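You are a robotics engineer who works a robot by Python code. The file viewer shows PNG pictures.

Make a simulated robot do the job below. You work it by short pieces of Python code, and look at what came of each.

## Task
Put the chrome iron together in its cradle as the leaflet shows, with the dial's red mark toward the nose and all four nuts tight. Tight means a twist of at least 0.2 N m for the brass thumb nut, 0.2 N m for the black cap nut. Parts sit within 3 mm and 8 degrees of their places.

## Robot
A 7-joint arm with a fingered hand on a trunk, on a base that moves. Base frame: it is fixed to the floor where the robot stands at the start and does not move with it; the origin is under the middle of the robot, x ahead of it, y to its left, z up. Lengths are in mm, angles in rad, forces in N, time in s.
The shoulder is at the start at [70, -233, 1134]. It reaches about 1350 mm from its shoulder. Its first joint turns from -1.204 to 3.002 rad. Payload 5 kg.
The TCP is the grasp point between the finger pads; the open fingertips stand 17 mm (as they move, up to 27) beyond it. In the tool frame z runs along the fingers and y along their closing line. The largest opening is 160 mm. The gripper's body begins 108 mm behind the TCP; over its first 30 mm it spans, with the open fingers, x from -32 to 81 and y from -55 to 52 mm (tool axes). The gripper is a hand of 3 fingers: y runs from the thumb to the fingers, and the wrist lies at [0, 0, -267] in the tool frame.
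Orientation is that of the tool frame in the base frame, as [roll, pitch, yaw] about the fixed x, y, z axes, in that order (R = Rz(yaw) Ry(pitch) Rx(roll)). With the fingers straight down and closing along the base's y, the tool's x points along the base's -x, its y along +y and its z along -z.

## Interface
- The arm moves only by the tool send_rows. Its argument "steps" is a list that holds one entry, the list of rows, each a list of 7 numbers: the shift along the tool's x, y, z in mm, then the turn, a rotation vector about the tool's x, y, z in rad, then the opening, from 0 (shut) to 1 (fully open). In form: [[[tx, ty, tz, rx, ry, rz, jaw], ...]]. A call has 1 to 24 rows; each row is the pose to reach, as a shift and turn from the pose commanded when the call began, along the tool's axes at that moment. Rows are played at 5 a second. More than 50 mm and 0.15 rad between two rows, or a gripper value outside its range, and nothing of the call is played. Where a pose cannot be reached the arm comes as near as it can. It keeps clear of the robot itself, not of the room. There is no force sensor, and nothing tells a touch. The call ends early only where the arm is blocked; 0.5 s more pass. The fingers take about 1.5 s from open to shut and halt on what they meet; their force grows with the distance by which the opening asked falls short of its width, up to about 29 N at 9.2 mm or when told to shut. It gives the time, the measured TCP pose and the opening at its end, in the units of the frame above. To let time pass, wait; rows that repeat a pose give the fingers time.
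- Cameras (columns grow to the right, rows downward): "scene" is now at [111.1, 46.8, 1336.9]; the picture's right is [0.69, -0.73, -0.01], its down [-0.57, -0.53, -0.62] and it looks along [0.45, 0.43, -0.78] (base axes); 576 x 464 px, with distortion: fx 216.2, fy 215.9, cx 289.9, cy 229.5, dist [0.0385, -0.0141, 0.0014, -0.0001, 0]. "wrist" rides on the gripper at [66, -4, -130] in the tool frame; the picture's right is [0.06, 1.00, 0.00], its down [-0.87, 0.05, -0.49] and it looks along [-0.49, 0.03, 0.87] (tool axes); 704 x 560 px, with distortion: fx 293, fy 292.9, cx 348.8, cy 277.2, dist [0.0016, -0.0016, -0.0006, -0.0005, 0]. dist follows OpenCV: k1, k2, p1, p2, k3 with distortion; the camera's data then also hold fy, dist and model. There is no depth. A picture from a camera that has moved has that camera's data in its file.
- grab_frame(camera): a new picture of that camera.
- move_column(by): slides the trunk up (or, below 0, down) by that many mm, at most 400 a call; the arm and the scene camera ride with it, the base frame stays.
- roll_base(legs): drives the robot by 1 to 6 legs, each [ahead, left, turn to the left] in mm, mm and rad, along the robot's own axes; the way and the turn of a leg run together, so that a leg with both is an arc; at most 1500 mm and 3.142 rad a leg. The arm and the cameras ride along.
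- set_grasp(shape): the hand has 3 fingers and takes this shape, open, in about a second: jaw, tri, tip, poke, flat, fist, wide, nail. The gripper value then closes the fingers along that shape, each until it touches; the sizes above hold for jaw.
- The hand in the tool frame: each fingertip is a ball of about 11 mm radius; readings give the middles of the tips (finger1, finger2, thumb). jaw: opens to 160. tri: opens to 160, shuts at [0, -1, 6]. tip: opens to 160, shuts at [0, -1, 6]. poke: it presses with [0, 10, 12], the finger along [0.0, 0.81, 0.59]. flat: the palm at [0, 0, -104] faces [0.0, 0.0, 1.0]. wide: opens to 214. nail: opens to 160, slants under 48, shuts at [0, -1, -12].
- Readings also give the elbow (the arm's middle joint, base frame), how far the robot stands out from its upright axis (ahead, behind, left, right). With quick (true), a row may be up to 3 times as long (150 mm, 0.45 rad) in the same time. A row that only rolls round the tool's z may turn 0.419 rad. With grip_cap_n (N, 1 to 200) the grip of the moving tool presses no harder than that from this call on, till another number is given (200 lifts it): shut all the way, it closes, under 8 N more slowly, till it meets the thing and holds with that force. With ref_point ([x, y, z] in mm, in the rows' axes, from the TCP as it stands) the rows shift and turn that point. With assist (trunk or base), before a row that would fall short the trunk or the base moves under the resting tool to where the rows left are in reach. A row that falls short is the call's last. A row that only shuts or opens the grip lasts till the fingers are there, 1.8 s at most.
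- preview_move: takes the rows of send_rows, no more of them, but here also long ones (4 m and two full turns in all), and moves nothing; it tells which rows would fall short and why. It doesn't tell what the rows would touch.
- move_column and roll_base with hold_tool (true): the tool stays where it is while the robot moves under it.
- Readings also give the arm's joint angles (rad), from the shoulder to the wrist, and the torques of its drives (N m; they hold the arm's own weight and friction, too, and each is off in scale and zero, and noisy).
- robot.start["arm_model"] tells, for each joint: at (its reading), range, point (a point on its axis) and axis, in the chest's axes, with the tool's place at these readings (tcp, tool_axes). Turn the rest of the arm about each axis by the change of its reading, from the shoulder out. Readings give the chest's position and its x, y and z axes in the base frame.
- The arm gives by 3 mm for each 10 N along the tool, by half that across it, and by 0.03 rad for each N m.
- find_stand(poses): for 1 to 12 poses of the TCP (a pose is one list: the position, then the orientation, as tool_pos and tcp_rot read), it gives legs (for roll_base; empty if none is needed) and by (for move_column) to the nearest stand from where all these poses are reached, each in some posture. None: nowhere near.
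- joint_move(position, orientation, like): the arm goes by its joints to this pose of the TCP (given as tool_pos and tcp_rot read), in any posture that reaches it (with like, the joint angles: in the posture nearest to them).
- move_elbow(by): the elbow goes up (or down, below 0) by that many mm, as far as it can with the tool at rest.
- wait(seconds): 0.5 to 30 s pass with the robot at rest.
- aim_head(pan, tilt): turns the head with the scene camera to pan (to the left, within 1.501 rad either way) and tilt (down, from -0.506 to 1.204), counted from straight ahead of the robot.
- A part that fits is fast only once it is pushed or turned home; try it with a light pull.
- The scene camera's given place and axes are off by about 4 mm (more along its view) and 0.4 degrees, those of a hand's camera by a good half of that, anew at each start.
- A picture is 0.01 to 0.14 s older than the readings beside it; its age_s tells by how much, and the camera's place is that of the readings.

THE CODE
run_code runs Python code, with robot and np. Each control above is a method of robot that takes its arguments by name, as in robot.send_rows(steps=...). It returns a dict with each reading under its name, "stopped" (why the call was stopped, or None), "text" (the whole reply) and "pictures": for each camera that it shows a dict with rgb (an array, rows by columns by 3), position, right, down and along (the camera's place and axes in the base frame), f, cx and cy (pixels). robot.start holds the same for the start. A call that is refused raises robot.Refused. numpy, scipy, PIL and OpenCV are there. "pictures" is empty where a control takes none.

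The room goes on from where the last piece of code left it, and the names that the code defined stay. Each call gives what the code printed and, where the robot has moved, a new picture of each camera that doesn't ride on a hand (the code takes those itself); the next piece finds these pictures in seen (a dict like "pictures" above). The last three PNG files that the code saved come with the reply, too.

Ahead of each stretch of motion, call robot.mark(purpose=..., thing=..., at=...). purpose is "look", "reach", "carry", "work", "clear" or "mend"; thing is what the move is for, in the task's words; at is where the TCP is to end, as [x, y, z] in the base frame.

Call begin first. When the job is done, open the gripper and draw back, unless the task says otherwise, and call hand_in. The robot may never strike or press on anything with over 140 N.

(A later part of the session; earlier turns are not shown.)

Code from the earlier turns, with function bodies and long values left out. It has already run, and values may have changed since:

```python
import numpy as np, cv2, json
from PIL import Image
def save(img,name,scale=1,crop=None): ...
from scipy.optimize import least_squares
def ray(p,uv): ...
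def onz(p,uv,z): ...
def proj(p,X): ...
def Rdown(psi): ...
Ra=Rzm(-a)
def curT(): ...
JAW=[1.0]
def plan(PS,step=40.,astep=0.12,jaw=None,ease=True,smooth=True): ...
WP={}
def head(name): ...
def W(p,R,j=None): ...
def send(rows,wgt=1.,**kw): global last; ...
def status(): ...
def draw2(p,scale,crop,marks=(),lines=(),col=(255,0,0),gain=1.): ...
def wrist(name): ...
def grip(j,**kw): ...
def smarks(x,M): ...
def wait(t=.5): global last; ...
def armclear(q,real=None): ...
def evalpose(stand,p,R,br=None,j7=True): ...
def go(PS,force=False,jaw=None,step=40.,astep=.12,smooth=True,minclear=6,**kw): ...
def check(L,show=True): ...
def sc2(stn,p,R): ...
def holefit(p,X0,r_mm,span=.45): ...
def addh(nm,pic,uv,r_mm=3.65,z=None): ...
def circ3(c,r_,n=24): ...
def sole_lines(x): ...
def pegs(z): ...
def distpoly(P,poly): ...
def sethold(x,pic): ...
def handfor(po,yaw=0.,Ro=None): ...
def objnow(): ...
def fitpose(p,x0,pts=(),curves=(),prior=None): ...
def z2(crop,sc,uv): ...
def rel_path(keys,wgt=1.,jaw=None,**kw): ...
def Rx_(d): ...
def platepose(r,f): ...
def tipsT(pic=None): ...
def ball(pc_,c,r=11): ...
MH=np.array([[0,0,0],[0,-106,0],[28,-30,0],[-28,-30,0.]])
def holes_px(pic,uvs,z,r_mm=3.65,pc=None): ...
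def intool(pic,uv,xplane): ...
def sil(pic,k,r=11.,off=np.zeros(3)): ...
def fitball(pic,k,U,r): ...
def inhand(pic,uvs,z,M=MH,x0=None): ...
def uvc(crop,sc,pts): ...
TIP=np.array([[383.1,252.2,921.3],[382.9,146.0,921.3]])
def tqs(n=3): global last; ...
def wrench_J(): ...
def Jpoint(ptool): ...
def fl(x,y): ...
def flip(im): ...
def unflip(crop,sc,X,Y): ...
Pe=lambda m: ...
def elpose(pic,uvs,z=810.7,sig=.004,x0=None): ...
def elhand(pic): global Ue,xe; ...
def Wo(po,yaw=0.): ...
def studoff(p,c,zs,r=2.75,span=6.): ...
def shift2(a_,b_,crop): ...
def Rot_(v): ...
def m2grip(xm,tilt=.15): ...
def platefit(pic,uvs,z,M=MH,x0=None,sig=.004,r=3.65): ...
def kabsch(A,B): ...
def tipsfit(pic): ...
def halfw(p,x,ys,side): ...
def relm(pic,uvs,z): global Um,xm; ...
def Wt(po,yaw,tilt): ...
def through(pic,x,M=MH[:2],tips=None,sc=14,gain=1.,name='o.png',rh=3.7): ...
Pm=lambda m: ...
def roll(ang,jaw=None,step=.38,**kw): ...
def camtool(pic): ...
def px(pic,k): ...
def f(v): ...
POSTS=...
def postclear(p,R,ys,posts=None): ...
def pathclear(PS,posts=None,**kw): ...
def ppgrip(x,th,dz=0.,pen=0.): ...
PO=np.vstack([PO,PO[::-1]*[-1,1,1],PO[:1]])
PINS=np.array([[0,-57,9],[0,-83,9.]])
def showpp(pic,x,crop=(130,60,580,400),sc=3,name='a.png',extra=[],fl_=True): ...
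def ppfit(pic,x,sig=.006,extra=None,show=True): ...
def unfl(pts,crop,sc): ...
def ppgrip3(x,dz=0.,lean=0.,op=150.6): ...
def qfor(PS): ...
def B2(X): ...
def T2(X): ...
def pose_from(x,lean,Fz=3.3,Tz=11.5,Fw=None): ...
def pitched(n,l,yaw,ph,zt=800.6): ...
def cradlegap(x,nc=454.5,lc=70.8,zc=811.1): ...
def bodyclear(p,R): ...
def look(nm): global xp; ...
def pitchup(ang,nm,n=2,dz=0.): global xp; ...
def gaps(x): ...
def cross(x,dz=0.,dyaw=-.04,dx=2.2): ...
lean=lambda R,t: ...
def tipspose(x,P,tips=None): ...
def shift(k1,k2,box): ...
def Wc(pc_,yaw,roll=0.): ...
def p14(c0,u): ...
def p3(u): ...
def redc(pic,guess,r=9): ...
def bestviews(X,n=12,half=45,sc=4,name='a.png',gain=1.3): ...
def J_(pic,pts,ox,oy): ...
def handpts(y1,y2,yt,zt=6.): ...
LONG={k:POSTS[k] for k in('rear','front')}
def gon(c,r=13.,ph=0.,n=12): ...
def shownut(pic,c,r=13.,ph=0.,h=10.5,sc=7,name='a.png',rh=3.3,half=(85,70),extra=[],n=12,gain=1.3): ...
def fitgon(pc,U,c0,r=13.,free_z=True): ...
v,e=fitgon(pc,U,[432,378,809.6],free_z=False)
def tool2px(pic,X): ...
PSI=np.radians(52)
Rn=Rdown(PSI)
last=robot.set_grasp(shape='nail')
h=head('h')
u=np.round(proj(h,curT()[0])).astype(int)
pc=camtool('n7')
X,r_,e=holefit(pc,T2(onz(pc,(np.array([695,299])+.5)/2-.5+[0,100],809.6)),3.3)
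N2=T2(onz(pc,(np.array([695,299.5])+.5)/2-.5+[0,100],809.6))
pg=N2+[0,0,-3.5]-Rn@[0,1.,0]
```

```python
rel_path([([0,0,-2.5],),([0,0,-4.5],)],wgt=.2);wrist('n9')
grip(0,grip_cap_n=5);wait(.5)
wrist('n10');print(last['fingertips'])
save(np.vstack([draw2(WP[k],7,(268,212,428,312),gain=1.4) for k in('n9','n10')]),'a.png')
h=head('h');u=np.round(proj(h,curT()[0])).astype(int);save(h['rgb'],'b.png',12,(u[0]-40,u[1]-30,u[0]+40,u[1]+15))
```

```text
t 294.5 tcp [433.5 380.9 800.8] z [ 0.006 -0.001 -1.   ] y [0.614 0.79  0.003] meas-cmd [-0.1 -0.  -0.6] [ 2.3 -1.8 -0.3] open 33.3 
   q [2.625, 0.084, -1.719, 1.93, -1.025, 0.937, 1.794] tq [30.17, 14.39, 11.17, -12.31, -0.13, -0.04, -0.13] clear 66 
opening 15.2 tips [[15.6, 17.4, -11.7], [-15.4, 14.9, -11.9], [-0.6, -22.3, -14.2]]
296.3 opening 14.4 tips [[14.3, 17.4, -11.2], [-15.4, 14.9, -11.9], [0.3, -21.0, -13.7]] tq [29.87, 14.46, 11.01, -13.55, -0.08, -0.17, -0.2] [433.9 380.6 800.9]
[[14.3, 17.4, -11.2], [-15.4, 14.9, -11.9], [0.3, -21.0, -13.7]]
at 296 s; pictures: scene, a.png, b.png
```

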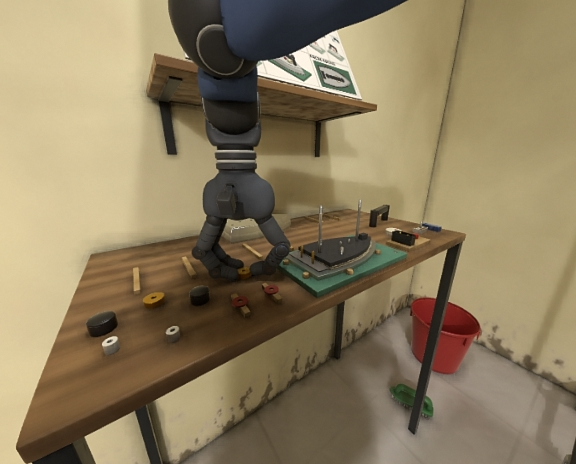

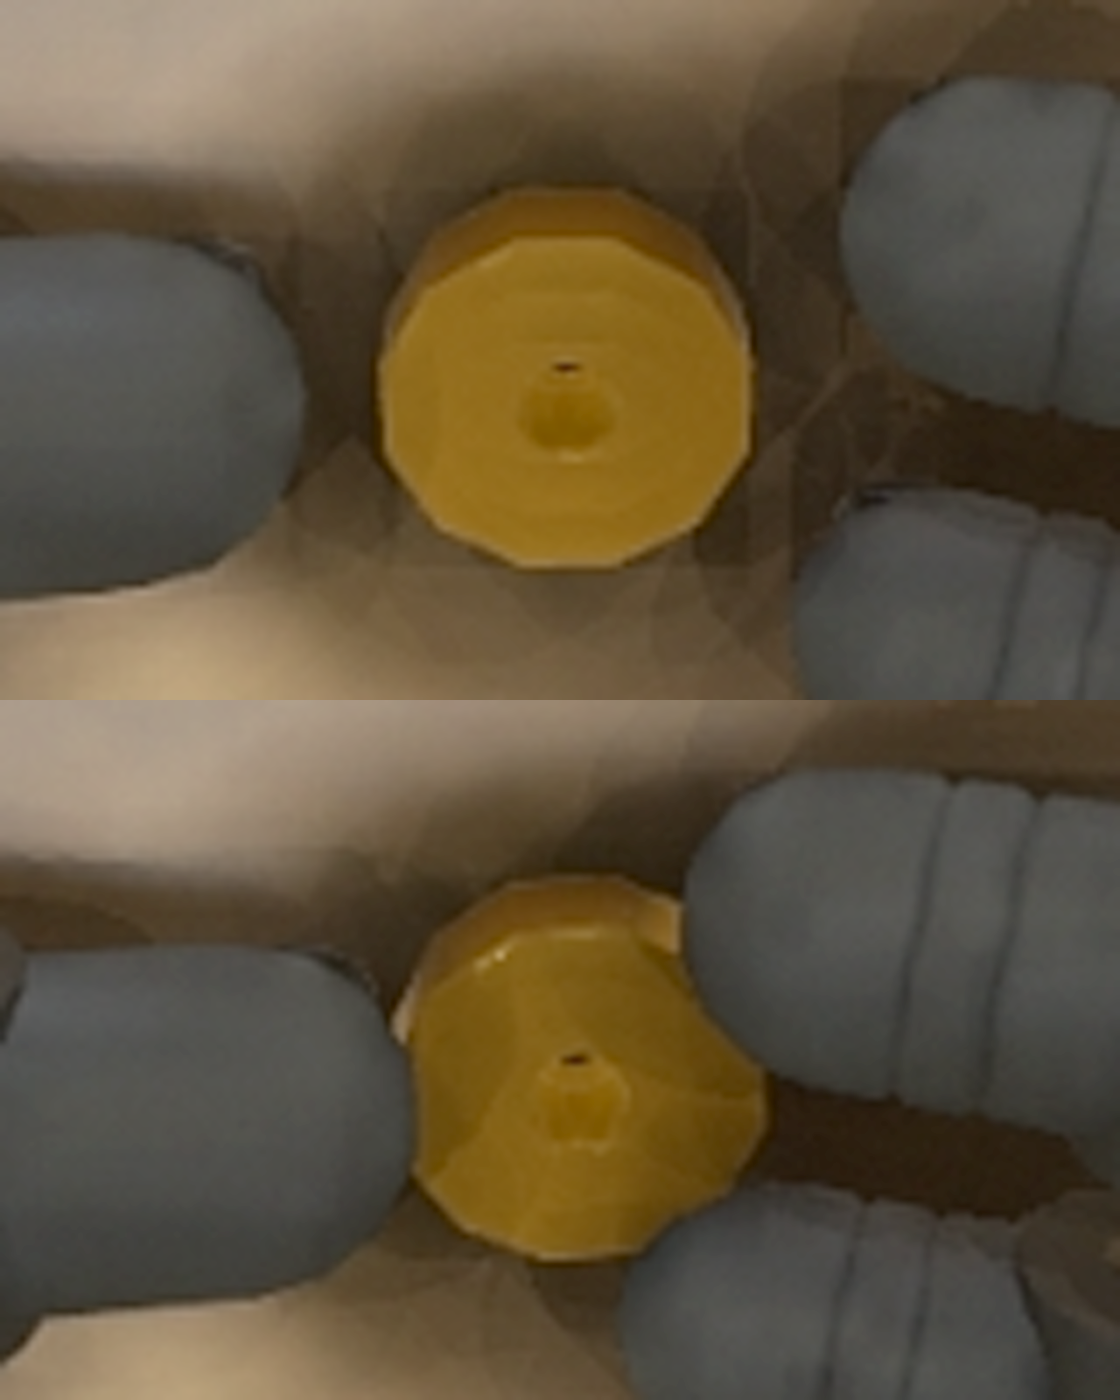

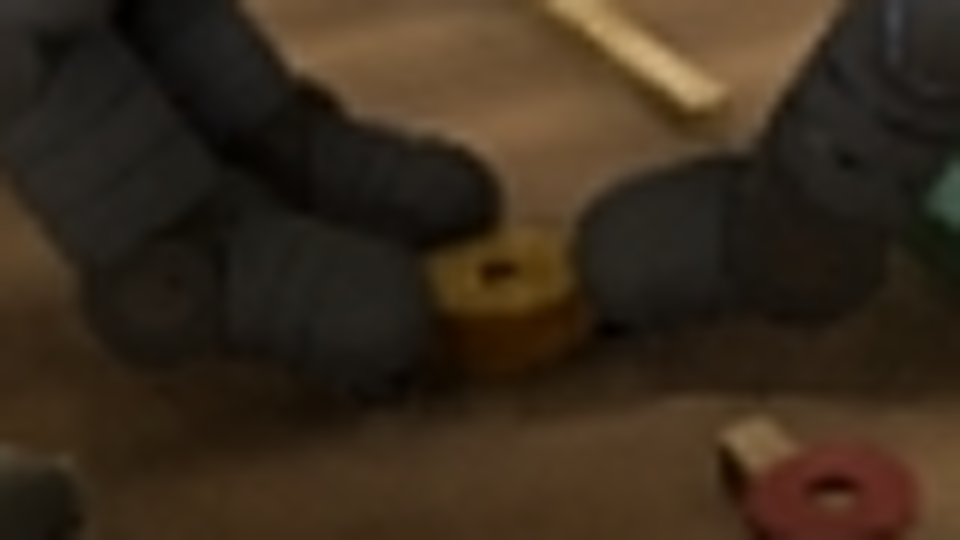

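```python
robot.mark(purpose='carry',thing='first brass thumb nut',at=B2([411.6,221.6,846]).tolist())
rel_path([([0,0,z],) for z in(3,10,18,26)],grip_cap_n=5)
wrist('n11');print(last['fingertips'])
save(np.vstack([draw2(WP[k],7,(268,212,428,312),gain=1.4) for k in('n10','n11')]),'a.png')
h=head('h');u=np.round(proj(h,curT()[0])).astype(int);save(h['rgb'],'b.png',12,(u[0]-40,u[1]-30,u[0]+40,u[1]+15))
```

```text
t 297.5 tcp [435.1 381.6 827.2] z [ 0.006 -0.001 -1.   ] y [0.614 0.79  0.003] meas-cmd [ 1.2  0.6 -0.2] [ 2.4 -1.2 -0.2] open 12.8 
   q [2.653, 0.084, -1.719, 1.892, -1.051, 0.984, 1.752] tq [29.78, 14.97, 10.48, -13.61, -0.15, -0.04, 0.01] clear 53 
[[15.2, 16.1, -10.8], [-15.4, 14.9, -11.9], [0.5, -21.2, -13.3]]
at 297 s; pictures: scene, a.png, b.png
```

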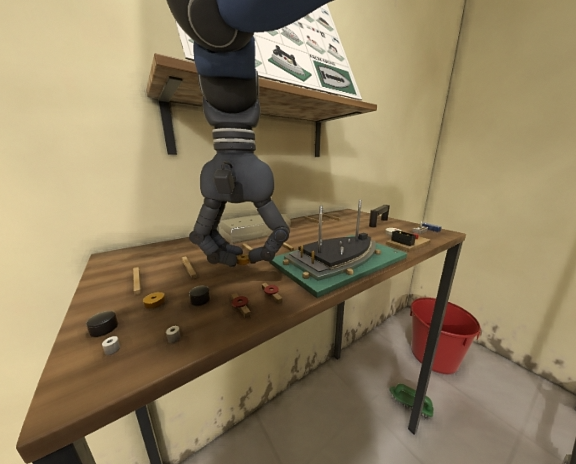

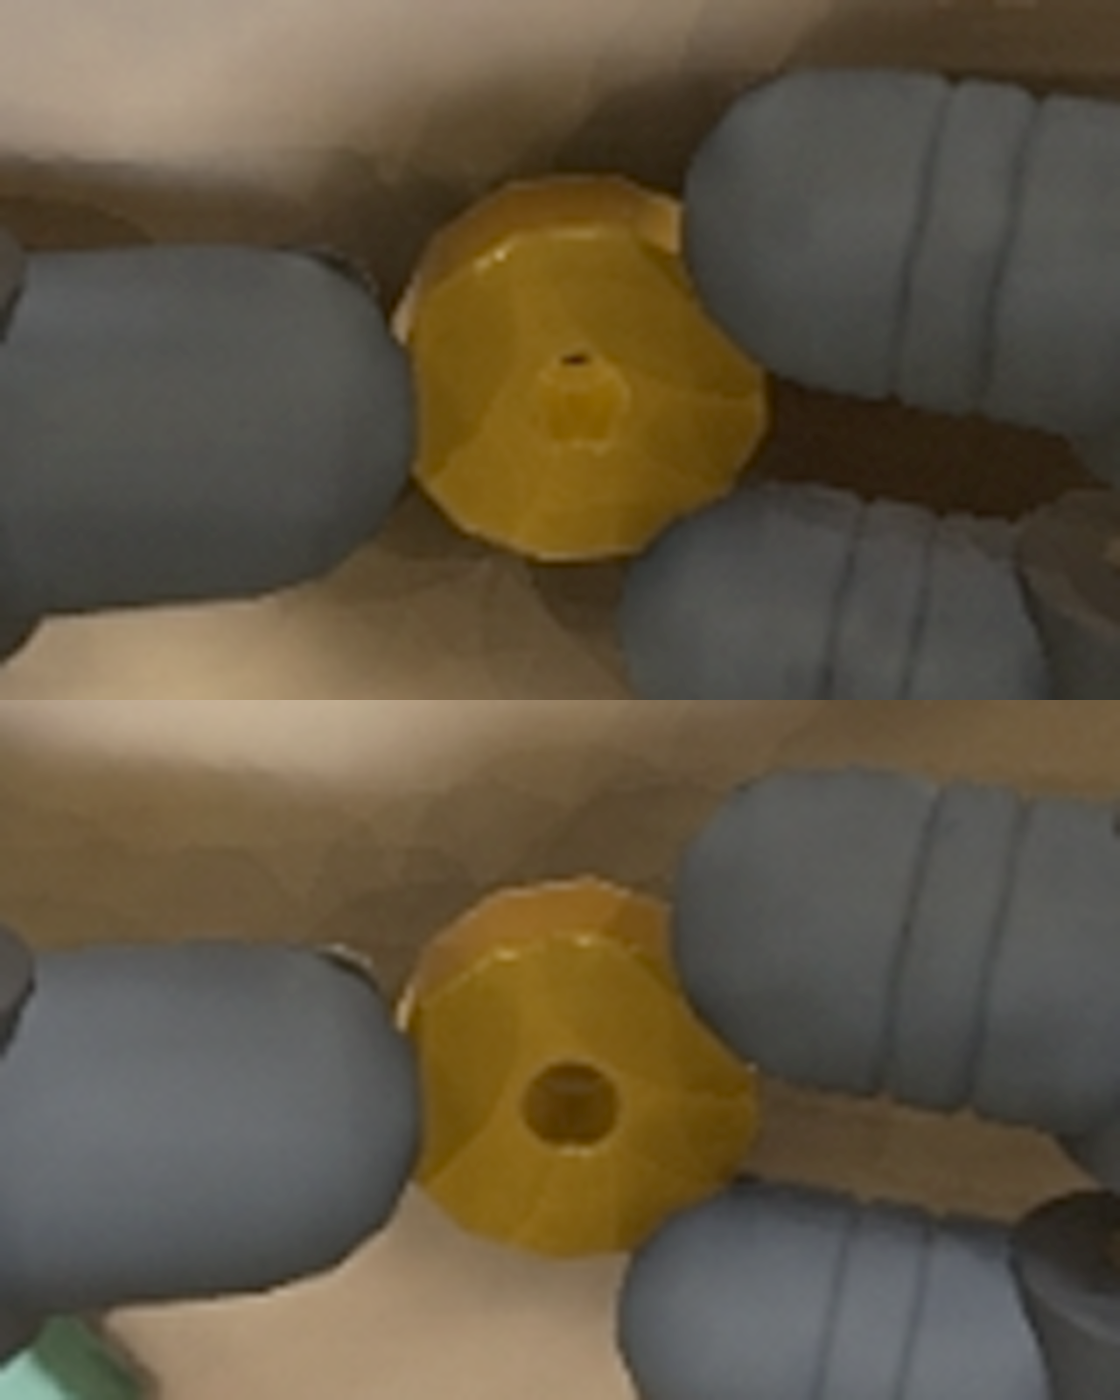

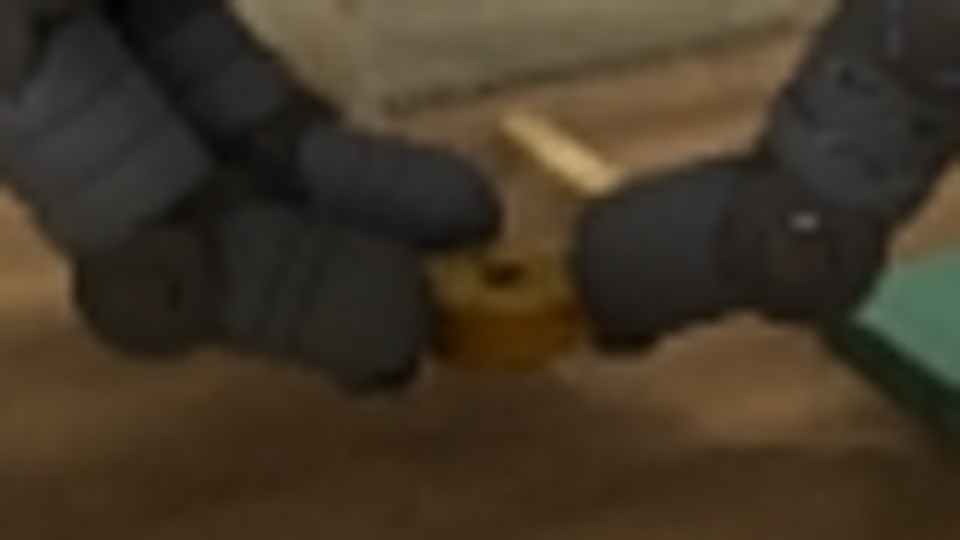

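```python
SHAPE=['nail'];_jawpts=handpts
def handpts(y1,y2,yt,zt=6.):
    if SHAPE[0]!='nail' or max(y1,yt)>40: return _jawpts(y1,y2,yt,zt)
    out=[]
    def chain(x,s,y,th):
        P=np.array([[x,s*y,-13.3 if th else -11.7],[x,s*(y+(22 if th else 25)),-22.5],[x,s*(np.interp(y,[11,21,33],[55,61,67]) if th else np.interp(y,[11,16,27],[57,61,69.7])),-62 if th else -59],[x,s*33,-105]]);r=[11.8,14.5,17.5,17] if th else [10.3,12.5,14,14]
        for i in range(3):
            for u in np.linspace(0,1,6): out.append(np.r_[P[i]+(P[i+1]-P[i])*u,r[i]+(r[i+1]-r[i])*u])
    chain(15,1,y1,0);chain(-15,1,y2,0);chain(0,-1,yt,1)
    out+=[[0,-20,-138,36],[0,20,-138,36],[64,-4,-132,22],[0,0,-180,33],[0,0,-220,36],[0,0,-267,39]]
    return np.array(out,float)
def pathclear(PS,posts=None,ys=None,**kw):
    L=plan(PS,**kw);o={}
    for i,(p,R,j) in enumerate(L):
        y=11+80*j
        for k,v in postclear(T2(p),Ra.T@R,ys or (y,y,y+2),posts).items():
            if k not in o or v[0]<o[k][0]:o[k]=(v[0],v[1],i)
    print({k:v for k,v in o.items() if v[0]<30});check(L);return L
POSTS.update({'pin1':(383,195,840.5,2.2),'pin2':(383,169,840.5,2.2)})
for nm,c_,rng in(('far',(411.6,221.6),list(range(84,-30,-6))+list(range(288,180,-6))),('near',(355.8,221.8),range(204,84,-6))):
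    print(nm,[(d,*[min(postclear(np.r_[c_,836]-Rdown(np.radians(d))@[0,1.,0],Rdown(np.radians(d)),ys,LONG)[k][0] for ys in((16,16,21),(23,23,27))) for k in('rear','front')]) for d in rng])
PS=[W([440,372,858],Rn),W([452,300,866],Rn),W([442,245,864],Rn),W(np.array([411.6,221.6,856])-Rn@[0,1.,0],Rn)]
L=pathclear(PS,ys=(16,15,21),step=25)
```

```text
far [(84, 2.1, 4.0), (78, 5.1, -1.1), (72, 7.8, -4.2), (66, 10.0, -4.1), (60, 11.8, -0.8), (54, 13.7, 4.4), (48, 15.7, 10.5), (42, 17.8, 17.1), (36, 19.9, 23.9), (30, 22.2, 30.6), (24, 24.4, 37.0), (18, 23.4, 42.7), (12, 20.8, 47.8), (6, 18.0, 52.3), (0, 14.5, 54.0), (-6, 10.6, 55.8), (-12, 6.3, 57.1), (-18, 2.0, 55.1), (-24, -2.3, 53.3), (288, -0.9, 18.7), (282, 3.4, 11.9), (276, 7.7, 5.5), (270, 11.9, -0.0), (264, 15.6, -3.1), (258, 19.0, -2.4), (252, 21.7, 1.8), (246, 24.1, 1.5), (240, 23.7, -2.6), (234, 21.4, -3.0), (228, 19.2, 0.3), (222, 17.1, 5.9), (216, 15.0, 12.4), (210, 13.1, 19.2), (204, 11.3, 25.4), (198, 9.3, 31.1), (192, 7.0, 36.0), (186, 4.2, 39.0)]
near [(204, -1.6, 27.6), (198, 2.7, 26.7), (192, 6.9, 26.7), (186, 11.1, 27.7), (180, 14.7, 29.6), (174, 17.8, 32.5), (168, 20.6, 36.1), (162, 22.9, 40.3), (156, 23.2, 37.8), (150, 21.0, 31.6), (144, 18.7, 24.9), (138, 16.6, 18.1), (132, 14.5, 11.5), (126, 12.5, 5.2), (120, 10.7, -0.3), (114, 8.8, -4.1), (108, 6.6, -4.9), (102, 3.9, -2.2), (96, 0.9, 2.7), (90, -2.3, 8.7)]
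{'rear': (12.2, 47, 4), 'front': (7.9, 47, 9), 'sfar': (17.9, 36, 8), 'tfar': (29.1, 3, 9), 'pin1': (20.4, 37, 9), 'pin2': (26.7, 41, 9)}
rows 10 err 0.0 clear min 29 end 70 q end [ 2.71  0.2  -1.98  1.83 -1.1   1.04  1.41] | every row is in reach
at 297 s; pictures: scene
```

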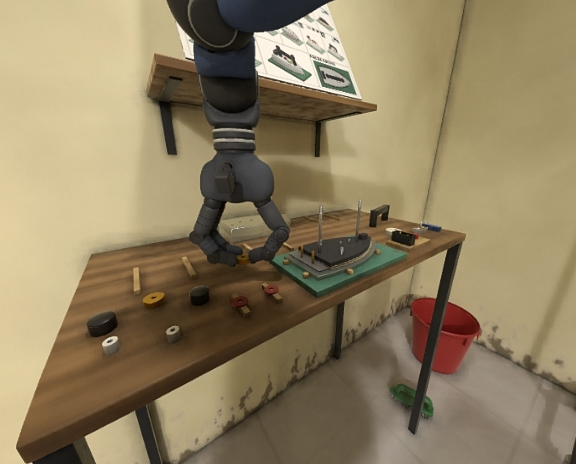

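```python
go(PS,step=25,jaw=0.,grip_cap_n=5)
wrist('n12');print(last['fingertips']);pc=camtool('n12')
SF=np.array([411.6,221.6,844.]);SN=np.array([355.8,221.8,844.])
xs=np.r_[383.6,252.4,831,0,0,-.004]
save(draw2(pc,3,(130,20,580,380),marks=[B2(SN),B2(SF),B2(TIP[0])]+list(smarks(xs,np.vstack([MH,PINS]))),lines=[smarks(xs,PO)],gain=1.4),'a.png')
h=head('h');u=np.round(proj(h,curT()[0])).astype(int);save(h['rgb'],'b.png',12,(u[0]-40,u[1]-30,u[0]+40,u[1]+25))
```

```text
rows 10 err 0.0 clear min 29 end 70 q end [ 2.71  0.2  -1.98  1.83 -1.1   1.04  1.41] | every row is in reach
t 299.9 tcp [409.4 221.2 855.1] z [-0.003 -0.002 -1.   ] y [ 0.613  0.79  -0.004] meas-cmd [-0.3  1.  -1. ] [0.1 1.8 3.4] open 13.2 
   q [2.717, 0.192, -1.983, 1.833, -1.096, 1.038, 1.405] tq [31.81, 8.76, 10.4, -13.67, -0.03, 0.04, -0.2] clear 71 
[[15.2, 16.1, -10.8], [-15.4, 14.9, -11.9], [0.5, -21.2, -13.3]]
at 300 s; pictures: scene, a.png, b.png
```

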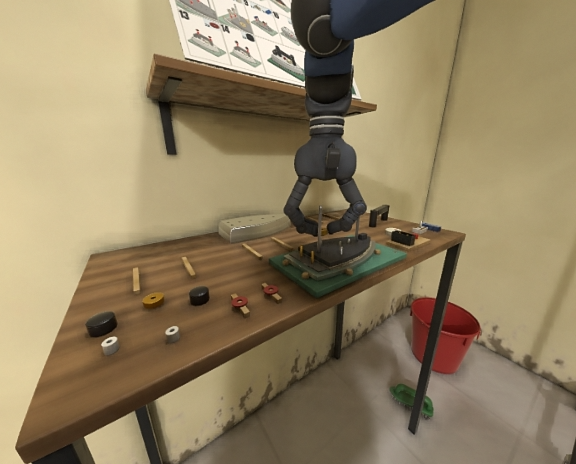

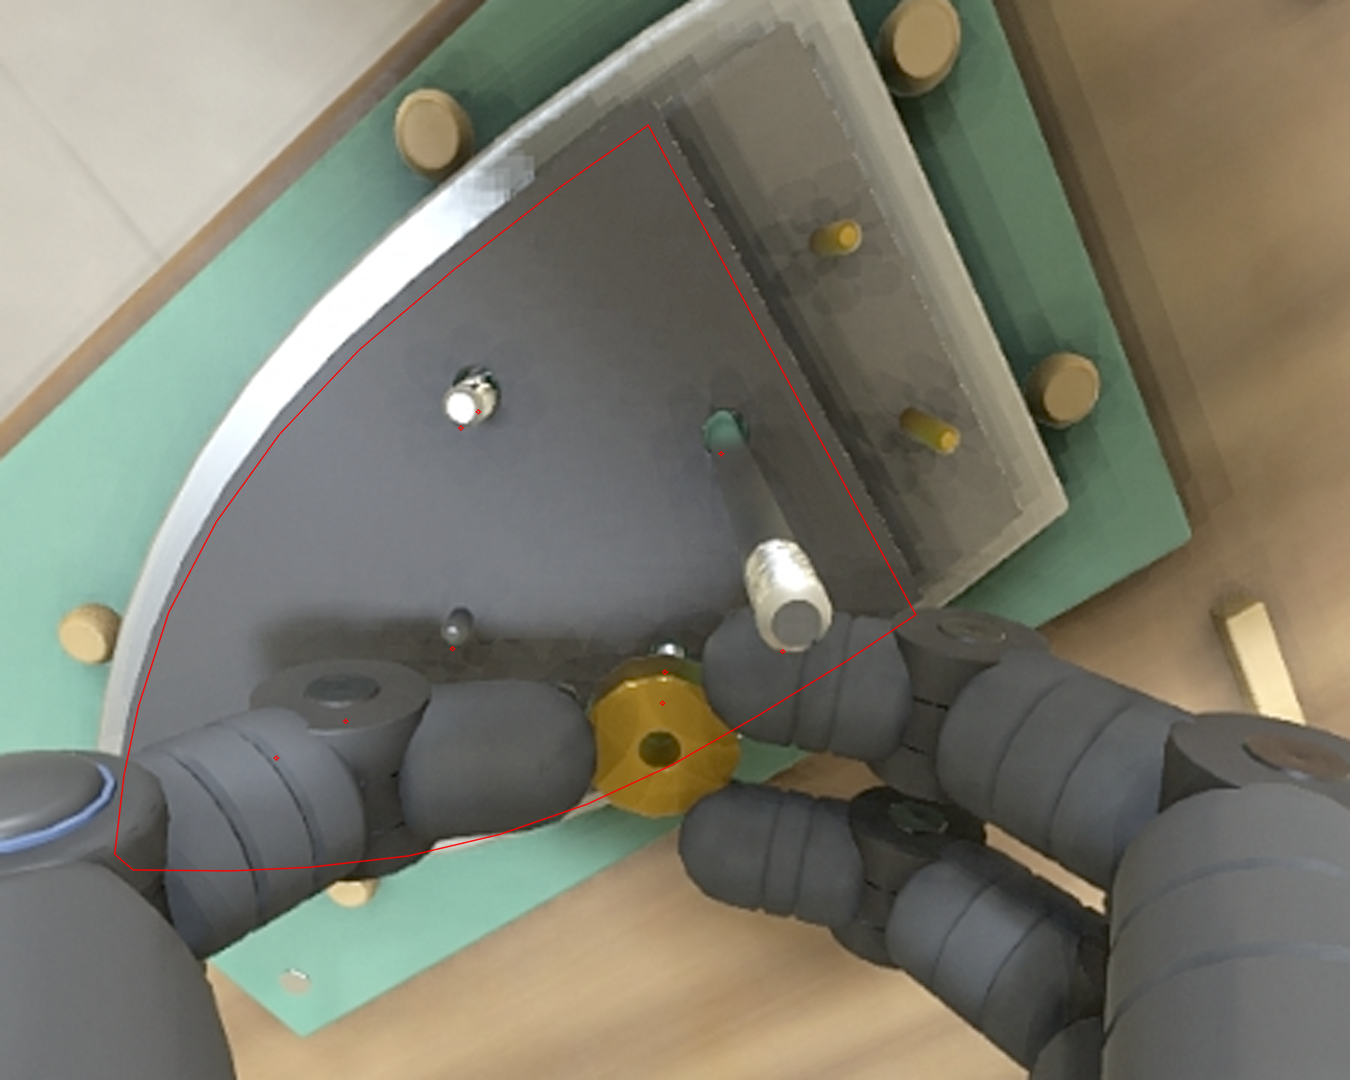

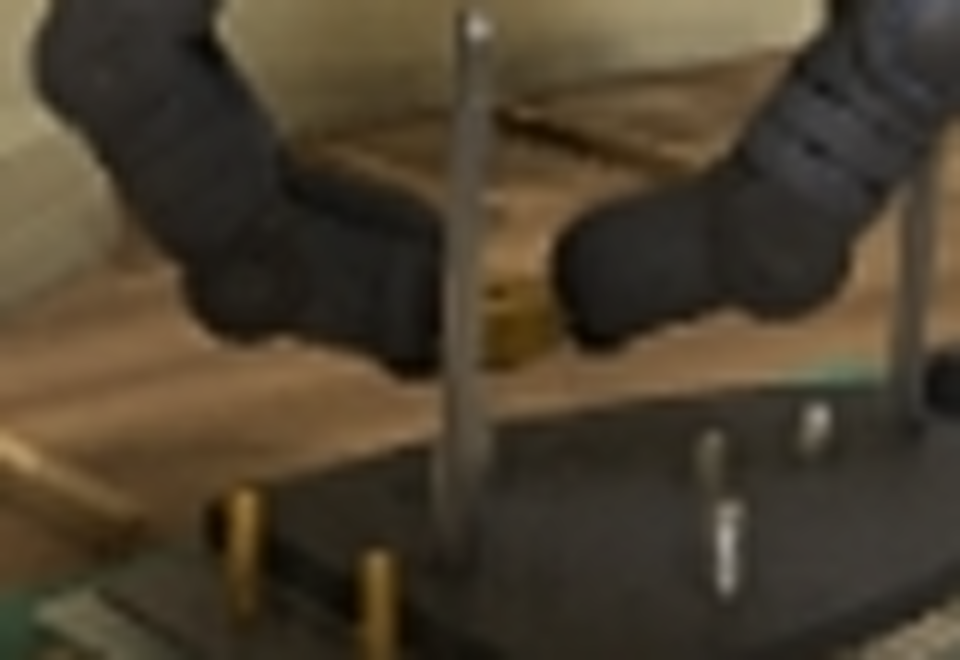

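```python
def crops(pic,cs,half=18,sc=10,gain=1.3,name='a.png',cols=4):
    ims=[]
    for c_ in cs:
        u=np.round(c_).astype(int);im=draw2(WP[pic],sc,(u[0]-half,u[1]-half,u[0]+half,u[1]+half),gain=gain);cv2.putText(im,'%d,%d'%(u[0]-half,u[1]-half),(3,16),0,.55,(255,0,255),1);ims.append(im)
    while len(ims)%cols:ims.append(ims[0]*0)
    save(np.vstack([np.hstack(ims[i:i+cols]) for i in range(0,len(ims),cols)]),name)
o=np.array([130,20]);crops('n12',[o+np.array(u)/3 for u in((470,400),(726,432),(790,600),(456,628),(668,660),(838,238),(930,432),(655,110))])
save(np.hstack([draw2(WP[k],11,(315,232,385,300),gain=1.5) for k in('n9','n12')]),'b.png')
```

```text
at 300 s; pictures: a.png, b.png
```

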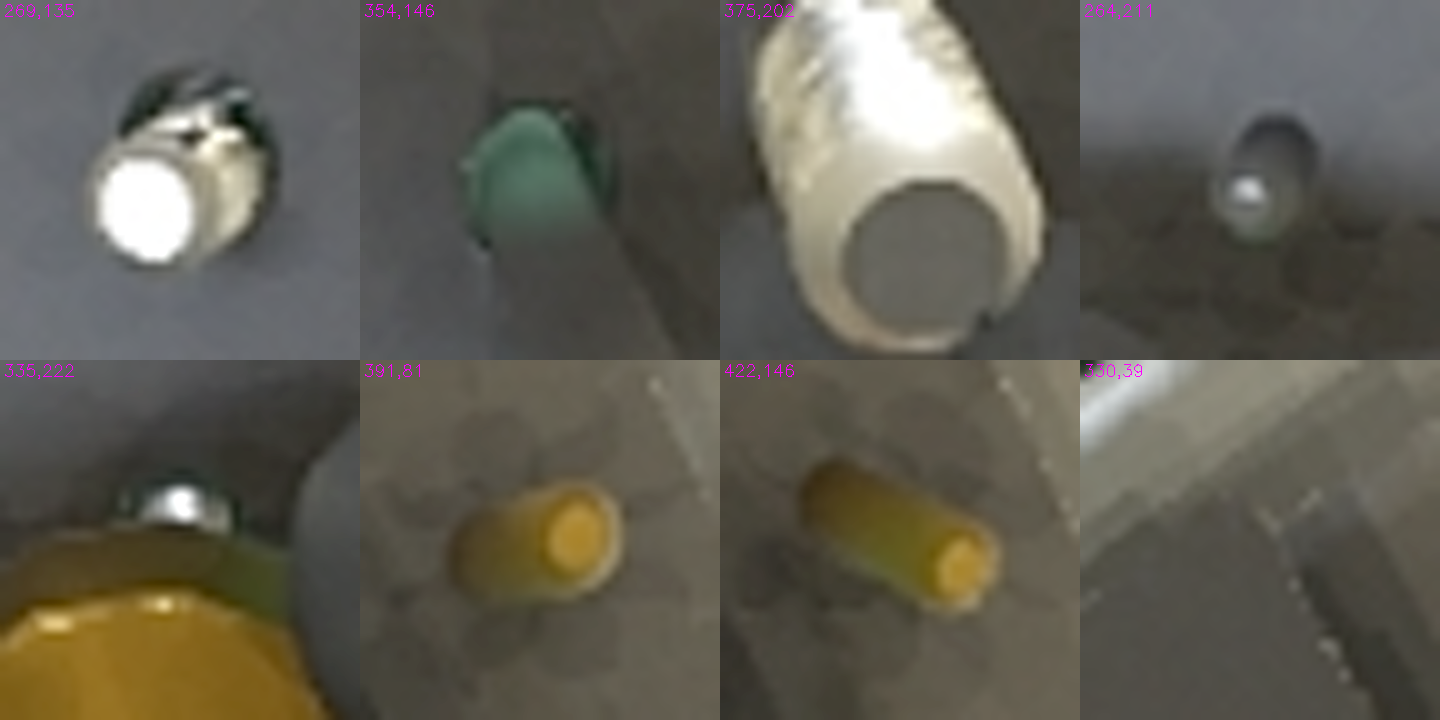

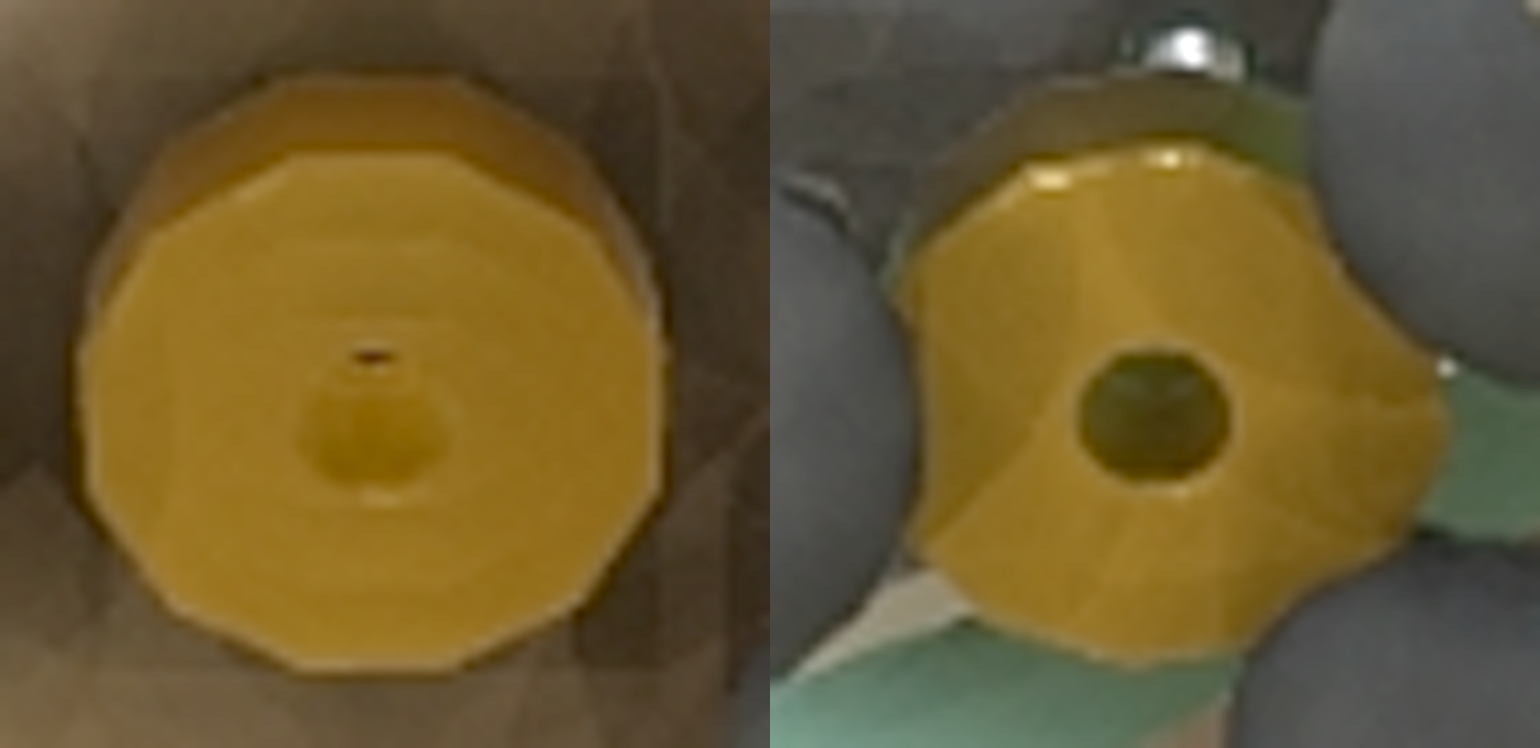

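```python
def totool(pic,X): p=WP[pic];return (B2(X)-p['tp'])@p['tR']
U=(np.array([(293,152),(452,152),(597,232),(668,355),(664,490),(585,606),(450,672),(297,672),(168,603),(85,487),(77,355),(152,232)])+.5)/11-.5+[315,232]
v,e=fitgon(camtool('n9'),U,[433,382,810.]);print(v,e,totool('n9',v[:3]))
def cpx(o,u,sc=10): return (np.array(u)+.5)/sc-.5+o
def ironfit(pic,M,U,x0=None,sig=.006,w=None):
    pc=camtool(pic);x0=np.r_[383.1,252.2,831,0,0,-.003] if x0 is None else x0;M=np.array(M,float);U=np.array(U,float);w=np.ones(len(M)) if w is None else np.array(w)
    o=least_squares(lambda x:np.r_[((proj(pc,smarks(x,M))-U)*w[:,None]).ravel()/.3,x[3:5]/sig,(x[5]-x0[5])/.012,(x[2]-x0[2])/2.],x0)
    print(pic,'iron',o.x.round(3),'res',(proj(pc,smarks(o.x,M))-U).round(1).tolist());return o.x
IM={'rt':(0,0,90.4),'ft':(0,-106,90.4),'sn':(-28,-30,13),'sf':(28,-30,13),'rb':(0,0,0),'snb':(-28,-30,0),'sfb':(28,-30,0),'p1':(0,-57,9),'p2':(0,-83,9)}
U=[cpx((269,135),(146,210)),cpx((375,202),(925-720,258)),cpx((354,146),(535-360,180)),cpx((269,135),(199,152)),cpx((264,211),(1257-1080,192))]
xi=ironfit('n12',[IM[k] for k in('sn','rt','rb','snb','p1')],U,w=[1,1,.6,.5,.5])
Xs=T2(smarks(xi,[IM['sf']]))[0];print('stud',Xs.round(2),'in tool',totool('n12',Xs).round(2),'base px',proj(camtool('n12'),smarks(xi,[IM['sfb']]))[0],cpx((335,222),(180,190)))
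zt=totool('n9',v[:3])[2]+.5
def intoolz(pic,uv,z):
    p=camtool(pic);d=np.array(ray(p,np.array(uv))).reshape(3);o=(p['position']-WP[pic]['tp'])@WP[pic]['tR'];d=d@WP[pic]['tR'];return o+d*(z-o[2])/d[2]
Nt=intoolz('n12',cpx((315,232),(384,417),11),zt);print('nut in tool',Nt.round(2),intoolz('n9',cpx((315,232),(375,425),11),zt-.5).round(2))
```

```text
[433.725 381.518 811.229   2.809] 0.44956624546921375 [  0.152   0.595 -10.429]
n12 iron [380.943 254.376 830.845   0.001   0.008   0.013] res [[0.3, -0.8], [-0.0, 0.0], [-0.6, 0.3], [0.0, 1.4], [0.1, 1.6]]
stud [409.45 224.74 843.57] in tool [ 2.13  2.83 11.52] base px 352.71058712943494 [352.55 240.55]
nut in tool [ 0.23  1.02 -9.93] [  0.09   0.64 -10.43]
at 300 s; pictures: none, as the robot has not moved
```

```python
print(proj(camtool('n12'),smarks(xi,[IM['sfb']])))
xi=ironfit('n12',[IM[k] for k in('sn','rt','rb','snb','p1','sfb')],U+[np.array([352.6,238.9])],w=[1,1,.6,.5,.3,.5])
Xs=T2(smarks(xi,[IM['sf']]))[0];St=totool('n12',Xs);print(St)
R_=Ra.T@curT()[1];d=R_@np.r_[St[:2]-Nt[:2],0];gap=St[2]-(Nt[2]+9);print(d,gap)
rel_path([(d*.7+[0,0,-3],),(d+[0,0,-(gap-2.5)],)],grip_cap_n=5)
wrist('n13');crops('n13',[proj(camtool('n13'),smarks(xi,[IM[k]])) for k in('sn','rb','rt','p1')]);save(draw2(WP['n13'],11,(315,232,385,300),gain=1.5),'b.png')
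```

```text
[352.711 238.144]
n12 iron [380.989 254.426 831.468   0.001   0.005   0.014] res [[0.1, -0.6], [-0.0, 0.0], [-0.4, 0.5], [-0.0, 1.5], [-0.1, 2.0], [0.3, -0.3]]
[ 2.158  2.877 10.805]
[-0.382  2.647 -0.005] 11.733976781599956
t 300.7 tcp [409.4 223.3 847.5] z [-0.006 -0.001 -1.   ] y [ 0.614  0.789 -0.005] meas-cmd [-0.   0.4  0.6] [1.2 4.7 1.3] open 13.5 
   q [2.707, 0.195, -1.974, 1.848, -1.091, 1.025, 1.424] tq [31.25, 7.35, 10.9, -13.64, 0.08, 0.11, -0.22] clear 71
at 301 s; pictures: scene, a.png, b.png
```

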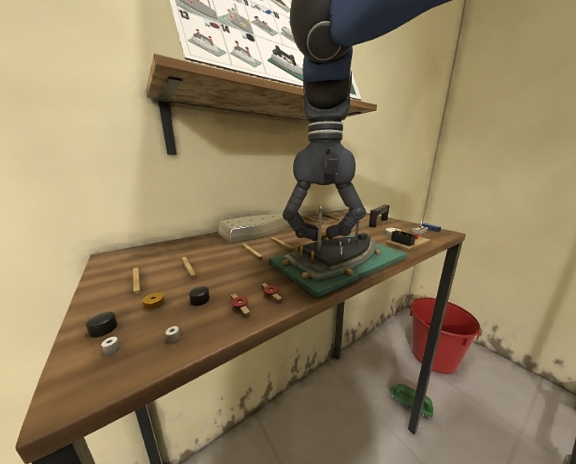

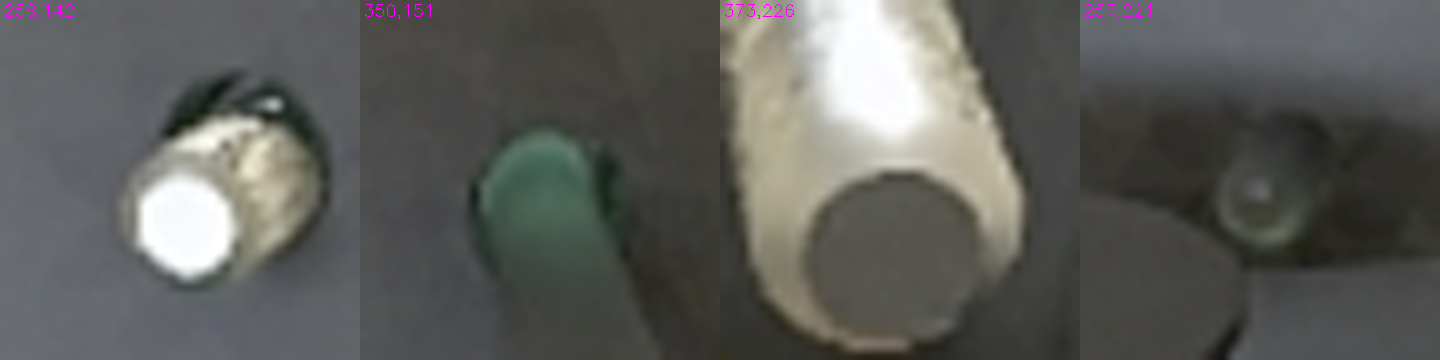

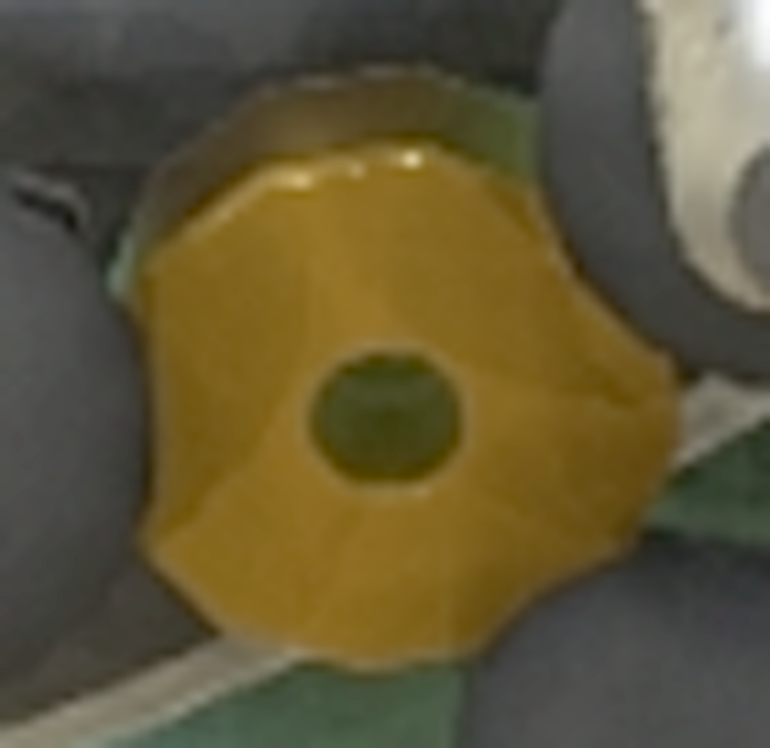

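```python
def org(pic,x,k,half=18): return np.round(proj(camtool(pic),smarks(x,[IM[k]]))).astype(int)-half
O=[org('n13',xi,k) for k in('sn','rb','rt','p1')];print(O)
U=[cpx(O[0],(186,225)),cpx(O[2],(893-720,257)),cpx(O[1],(545-360,200)),cpx(O[0],(246,158)),cpx(O[3],(1260-1080,203))]
xi=ironfit('n13',[IM[k] for k in('sn','rt','rb','snb','p1')],U,x0=xi,w=[1,1,.6,.5,.3])
St=totool('n13',T2(smarks(xi,[IM['sf']]))[0]);Nt=intoolz('n13',cpx((315,232),(386,418),11),zt);print(St,Nt)
R_=Ra.T@curT()[1];d=R_@np.r_[St[:2]-Nt[:2],0];gap=St[2]-(Nt[2]+9);print(d,gap)
```

```text
[array([258, 142]), array([350, 151]), array([373, 226]), array([257, 221])]
n13 iron [381.659 253.99  832.056   0.007   0.01    0.021] res [[-0.1, -0.6], [0.0, -0.0], [-0.1, 0.6], [-0.0, 1.5], [1.3, 1.0]]
[-0.093  1.615  2.936] [ 0.191  1.108 -9.929]
[ 0.536  0.226 -0.003] 3.864797165567958
at 301 s; pictures: none, as the robot has not moved
```

```python
d=np.array([.35,.3,0])
rel_path([(d+[0,0,-2.5],),(d+[0,0,-5],),(d+[0,0,-7.5],)],wgt=.3,grip_cap_n=5)
def nutlook(nm,sc=11,crop=(315,232,385,300),hc=True):
    wrist(nm);print(last['fingertips']);im=draw2(WP[nm],sc,crop,gain=1.5)
    h=head('h');u=np.round(proj(h,curT()[0])).astype(int);hh=im.shape[0]//14;im2=draw2(h,14,(u[0]-26,u[1]-hh//2,u[0]+26,u[1]-hh//2+hh),gain=1.5)
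    save(np.hstack([im[:im2.shape[0]],im2]),'a.png')
nutlook('n14')
```

```text
t 301.6 tcp [409.5 222.5 839.4] z [-0.006 -0.001 -1.   ] y [ 0.612  0.791 -0.005] meas-cmd [-0.4 -0.7 -0. ] [1.1 4.8 3.9] open 13.0 
   q [2.695, 0.197, -1.969, 1.857, -1.087, 1.011, 1.433] tq [33.42, 7.41, 10.62, -12.96, -0.18, 0.21, -0.13] clear 72 
[[14.8, 15.1, -12.1], [-15.4, 14.9, -11.9], [-0.1, -20.7, -13.5]]
at 302 s; pictures: scene, a.png
```

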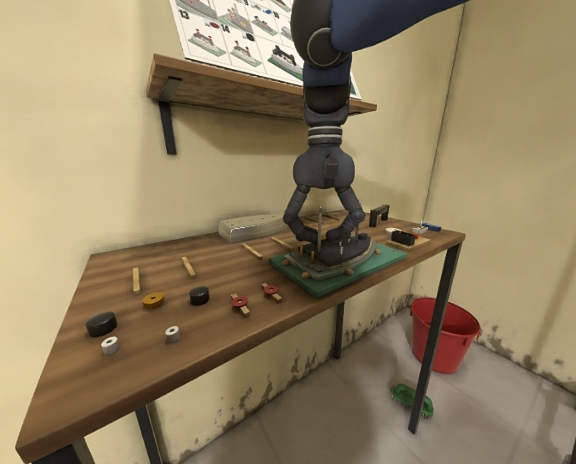

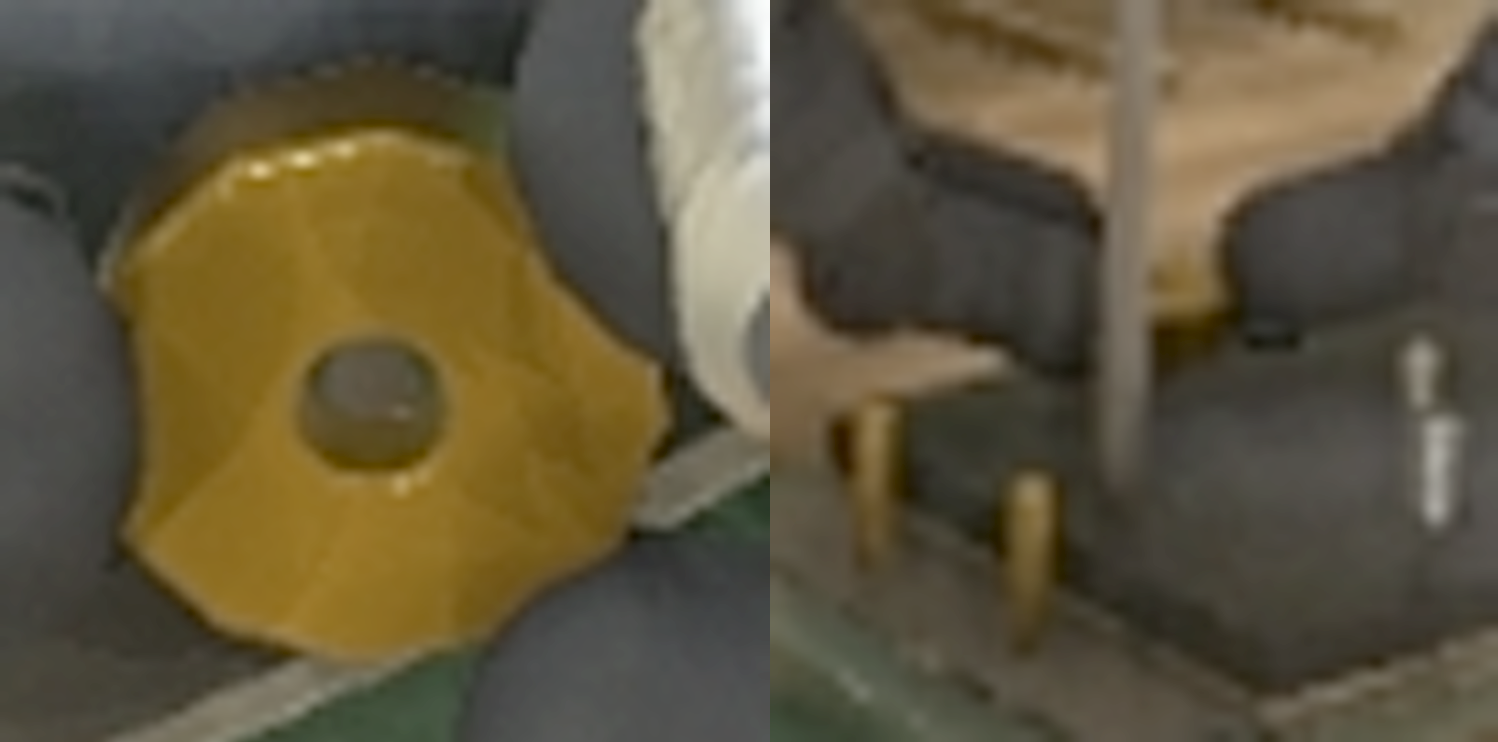

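```python
R_=Ra.T@curT()[1];d=R_@[.5,-.5,0]
rel_path([(d+[0,0,-2.],)],wgt=.3,grip_cap_n=5);nutlook('n15')
```

```text
t 302.2 tcp [409.5 222.6 838.9] z [-0.007 -0.002 -1.   ] y [ 0.614  0.789 -0.006] meas-cmd [ 0.4 -0.5  1.5] [0.3 5.4 0.9] open 13.2 
   q [2.702, 0.197, -1.976, 1.859, -1.075, 1.014, 1.44] tq [30.24, 8.24, 10.57, -11.46, -0.04, 0.42, -0.04] clear 73 
[[14.8, 15.1, -12.1], [-15.4, 14.9, -11.9], [-0.1, -20.7, -13.5]]
at 302 s; pictures: scene, a.png
```

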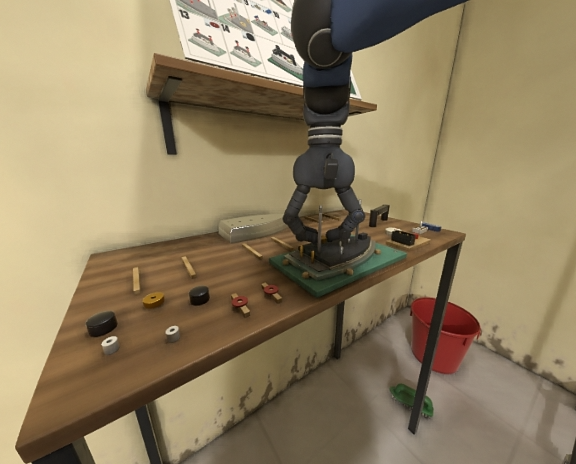

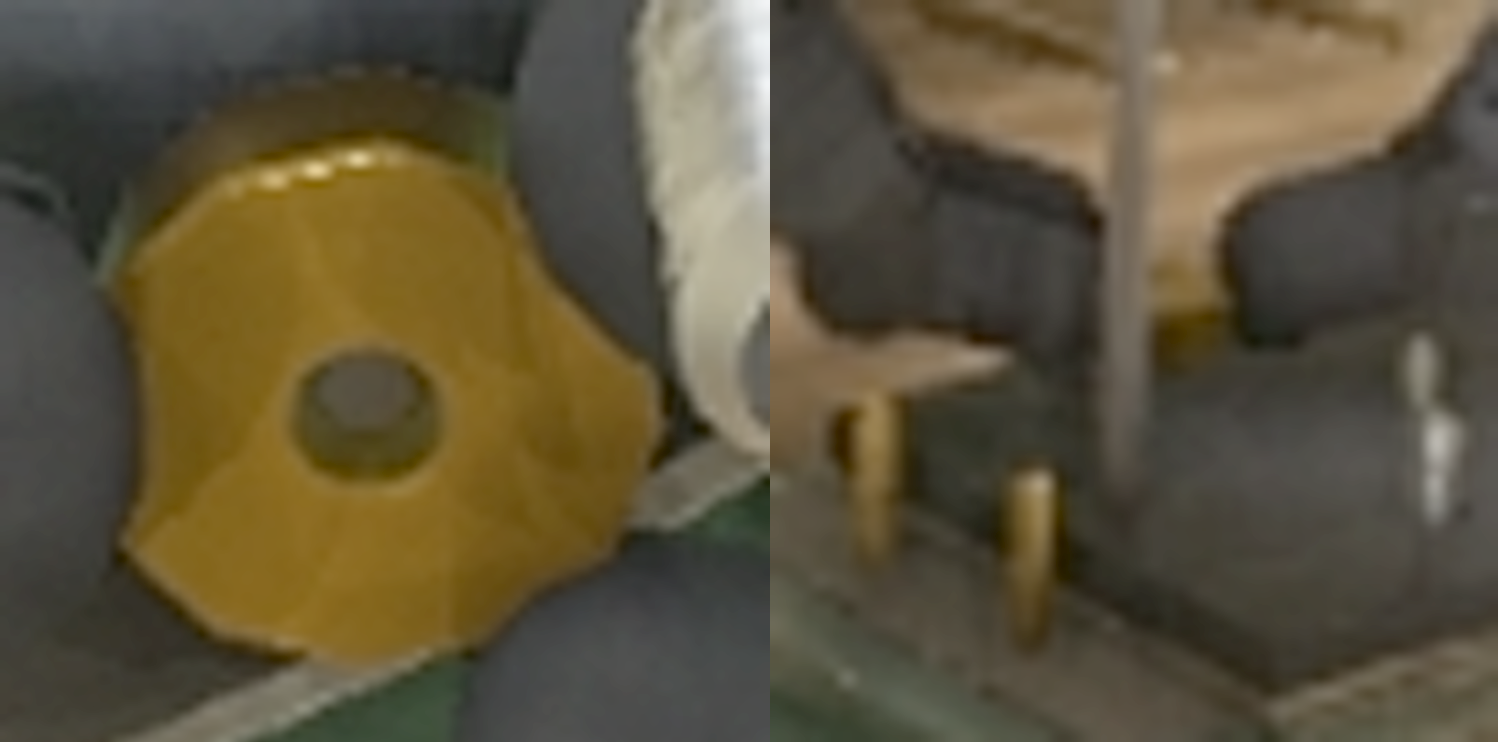

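```python
robot.mark(purpose='work',thing='first brass thumb nut',at=last['tool_pos'])
def psi(): R=Ra.T@curT()[1];return np.degrees(np.arctan2(R[1,1],R[0,1]))
def turn(deg,j=None,n=None,wgt=.3,**kw):
    a_=np.radians(deg);n=n or max(1,int(np.ceil(abs(a_)/.33)));j=JAW[0] if j is None else j
    u=np.linspace(0,1,n+1)[1:];send([[0,0,0,0,0,float(a_*x),float(j)] for x in u],wgt=wgt,**kw);status();print('psi %.1f'%psi())
turn(32,grip_cap_n=7);nutlook('n16');im1=np.array(Image.open('a.png'))
turn(32,grip_cap_n=7);nutlook('n17');save(np.vstack([im1,np.array(Image.open('a.png'))]),'a.png')
```

```text
t 303.1 tcp [410.2 222.9 838. ] z [-0.003 -0.003 -1.   ] y [ 0.94   0.342 -0.004] meas-cmd [ 1.  -0.1  0.6] [-1.1  1.3 -0.8] open 13.2 
   q [2.648, 0.213, -1.904, 1.852, -1.175, 0.981, 1.965] tq [32.03, 5.81, 10.12, -10.44, -0.3, 0.7, -0.17] clear 73 
psi 20.0
[[14.8, 15.1, -12.1], [-15.4, 14.9, -11.9], [0.0, -21.1, -14.2]]
t 303.9 tcp [410.2 223.  837.9] z [ 0.001 -0.007 -1.   ] y [ 0.978 -0.207  0.003] meas-cmd [ 1.  -0.   0.5] [-5.4 -2.5 -0.2] open 13.1 
   q [2.597, 0.225, -1.834, 1.845, -1.269, 0.946, 2.498] tq [31.39, 5.64, 11.26, -9.5, -0.44, 0.81, -0.13] clear 73 
psi -12.0
[[14.8, 15.1, -12.1], [-15.4, 14.9, -11.9], [-0.6, -20.1, -14.2]]
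at 304 s; pictures: scene, a.png
```

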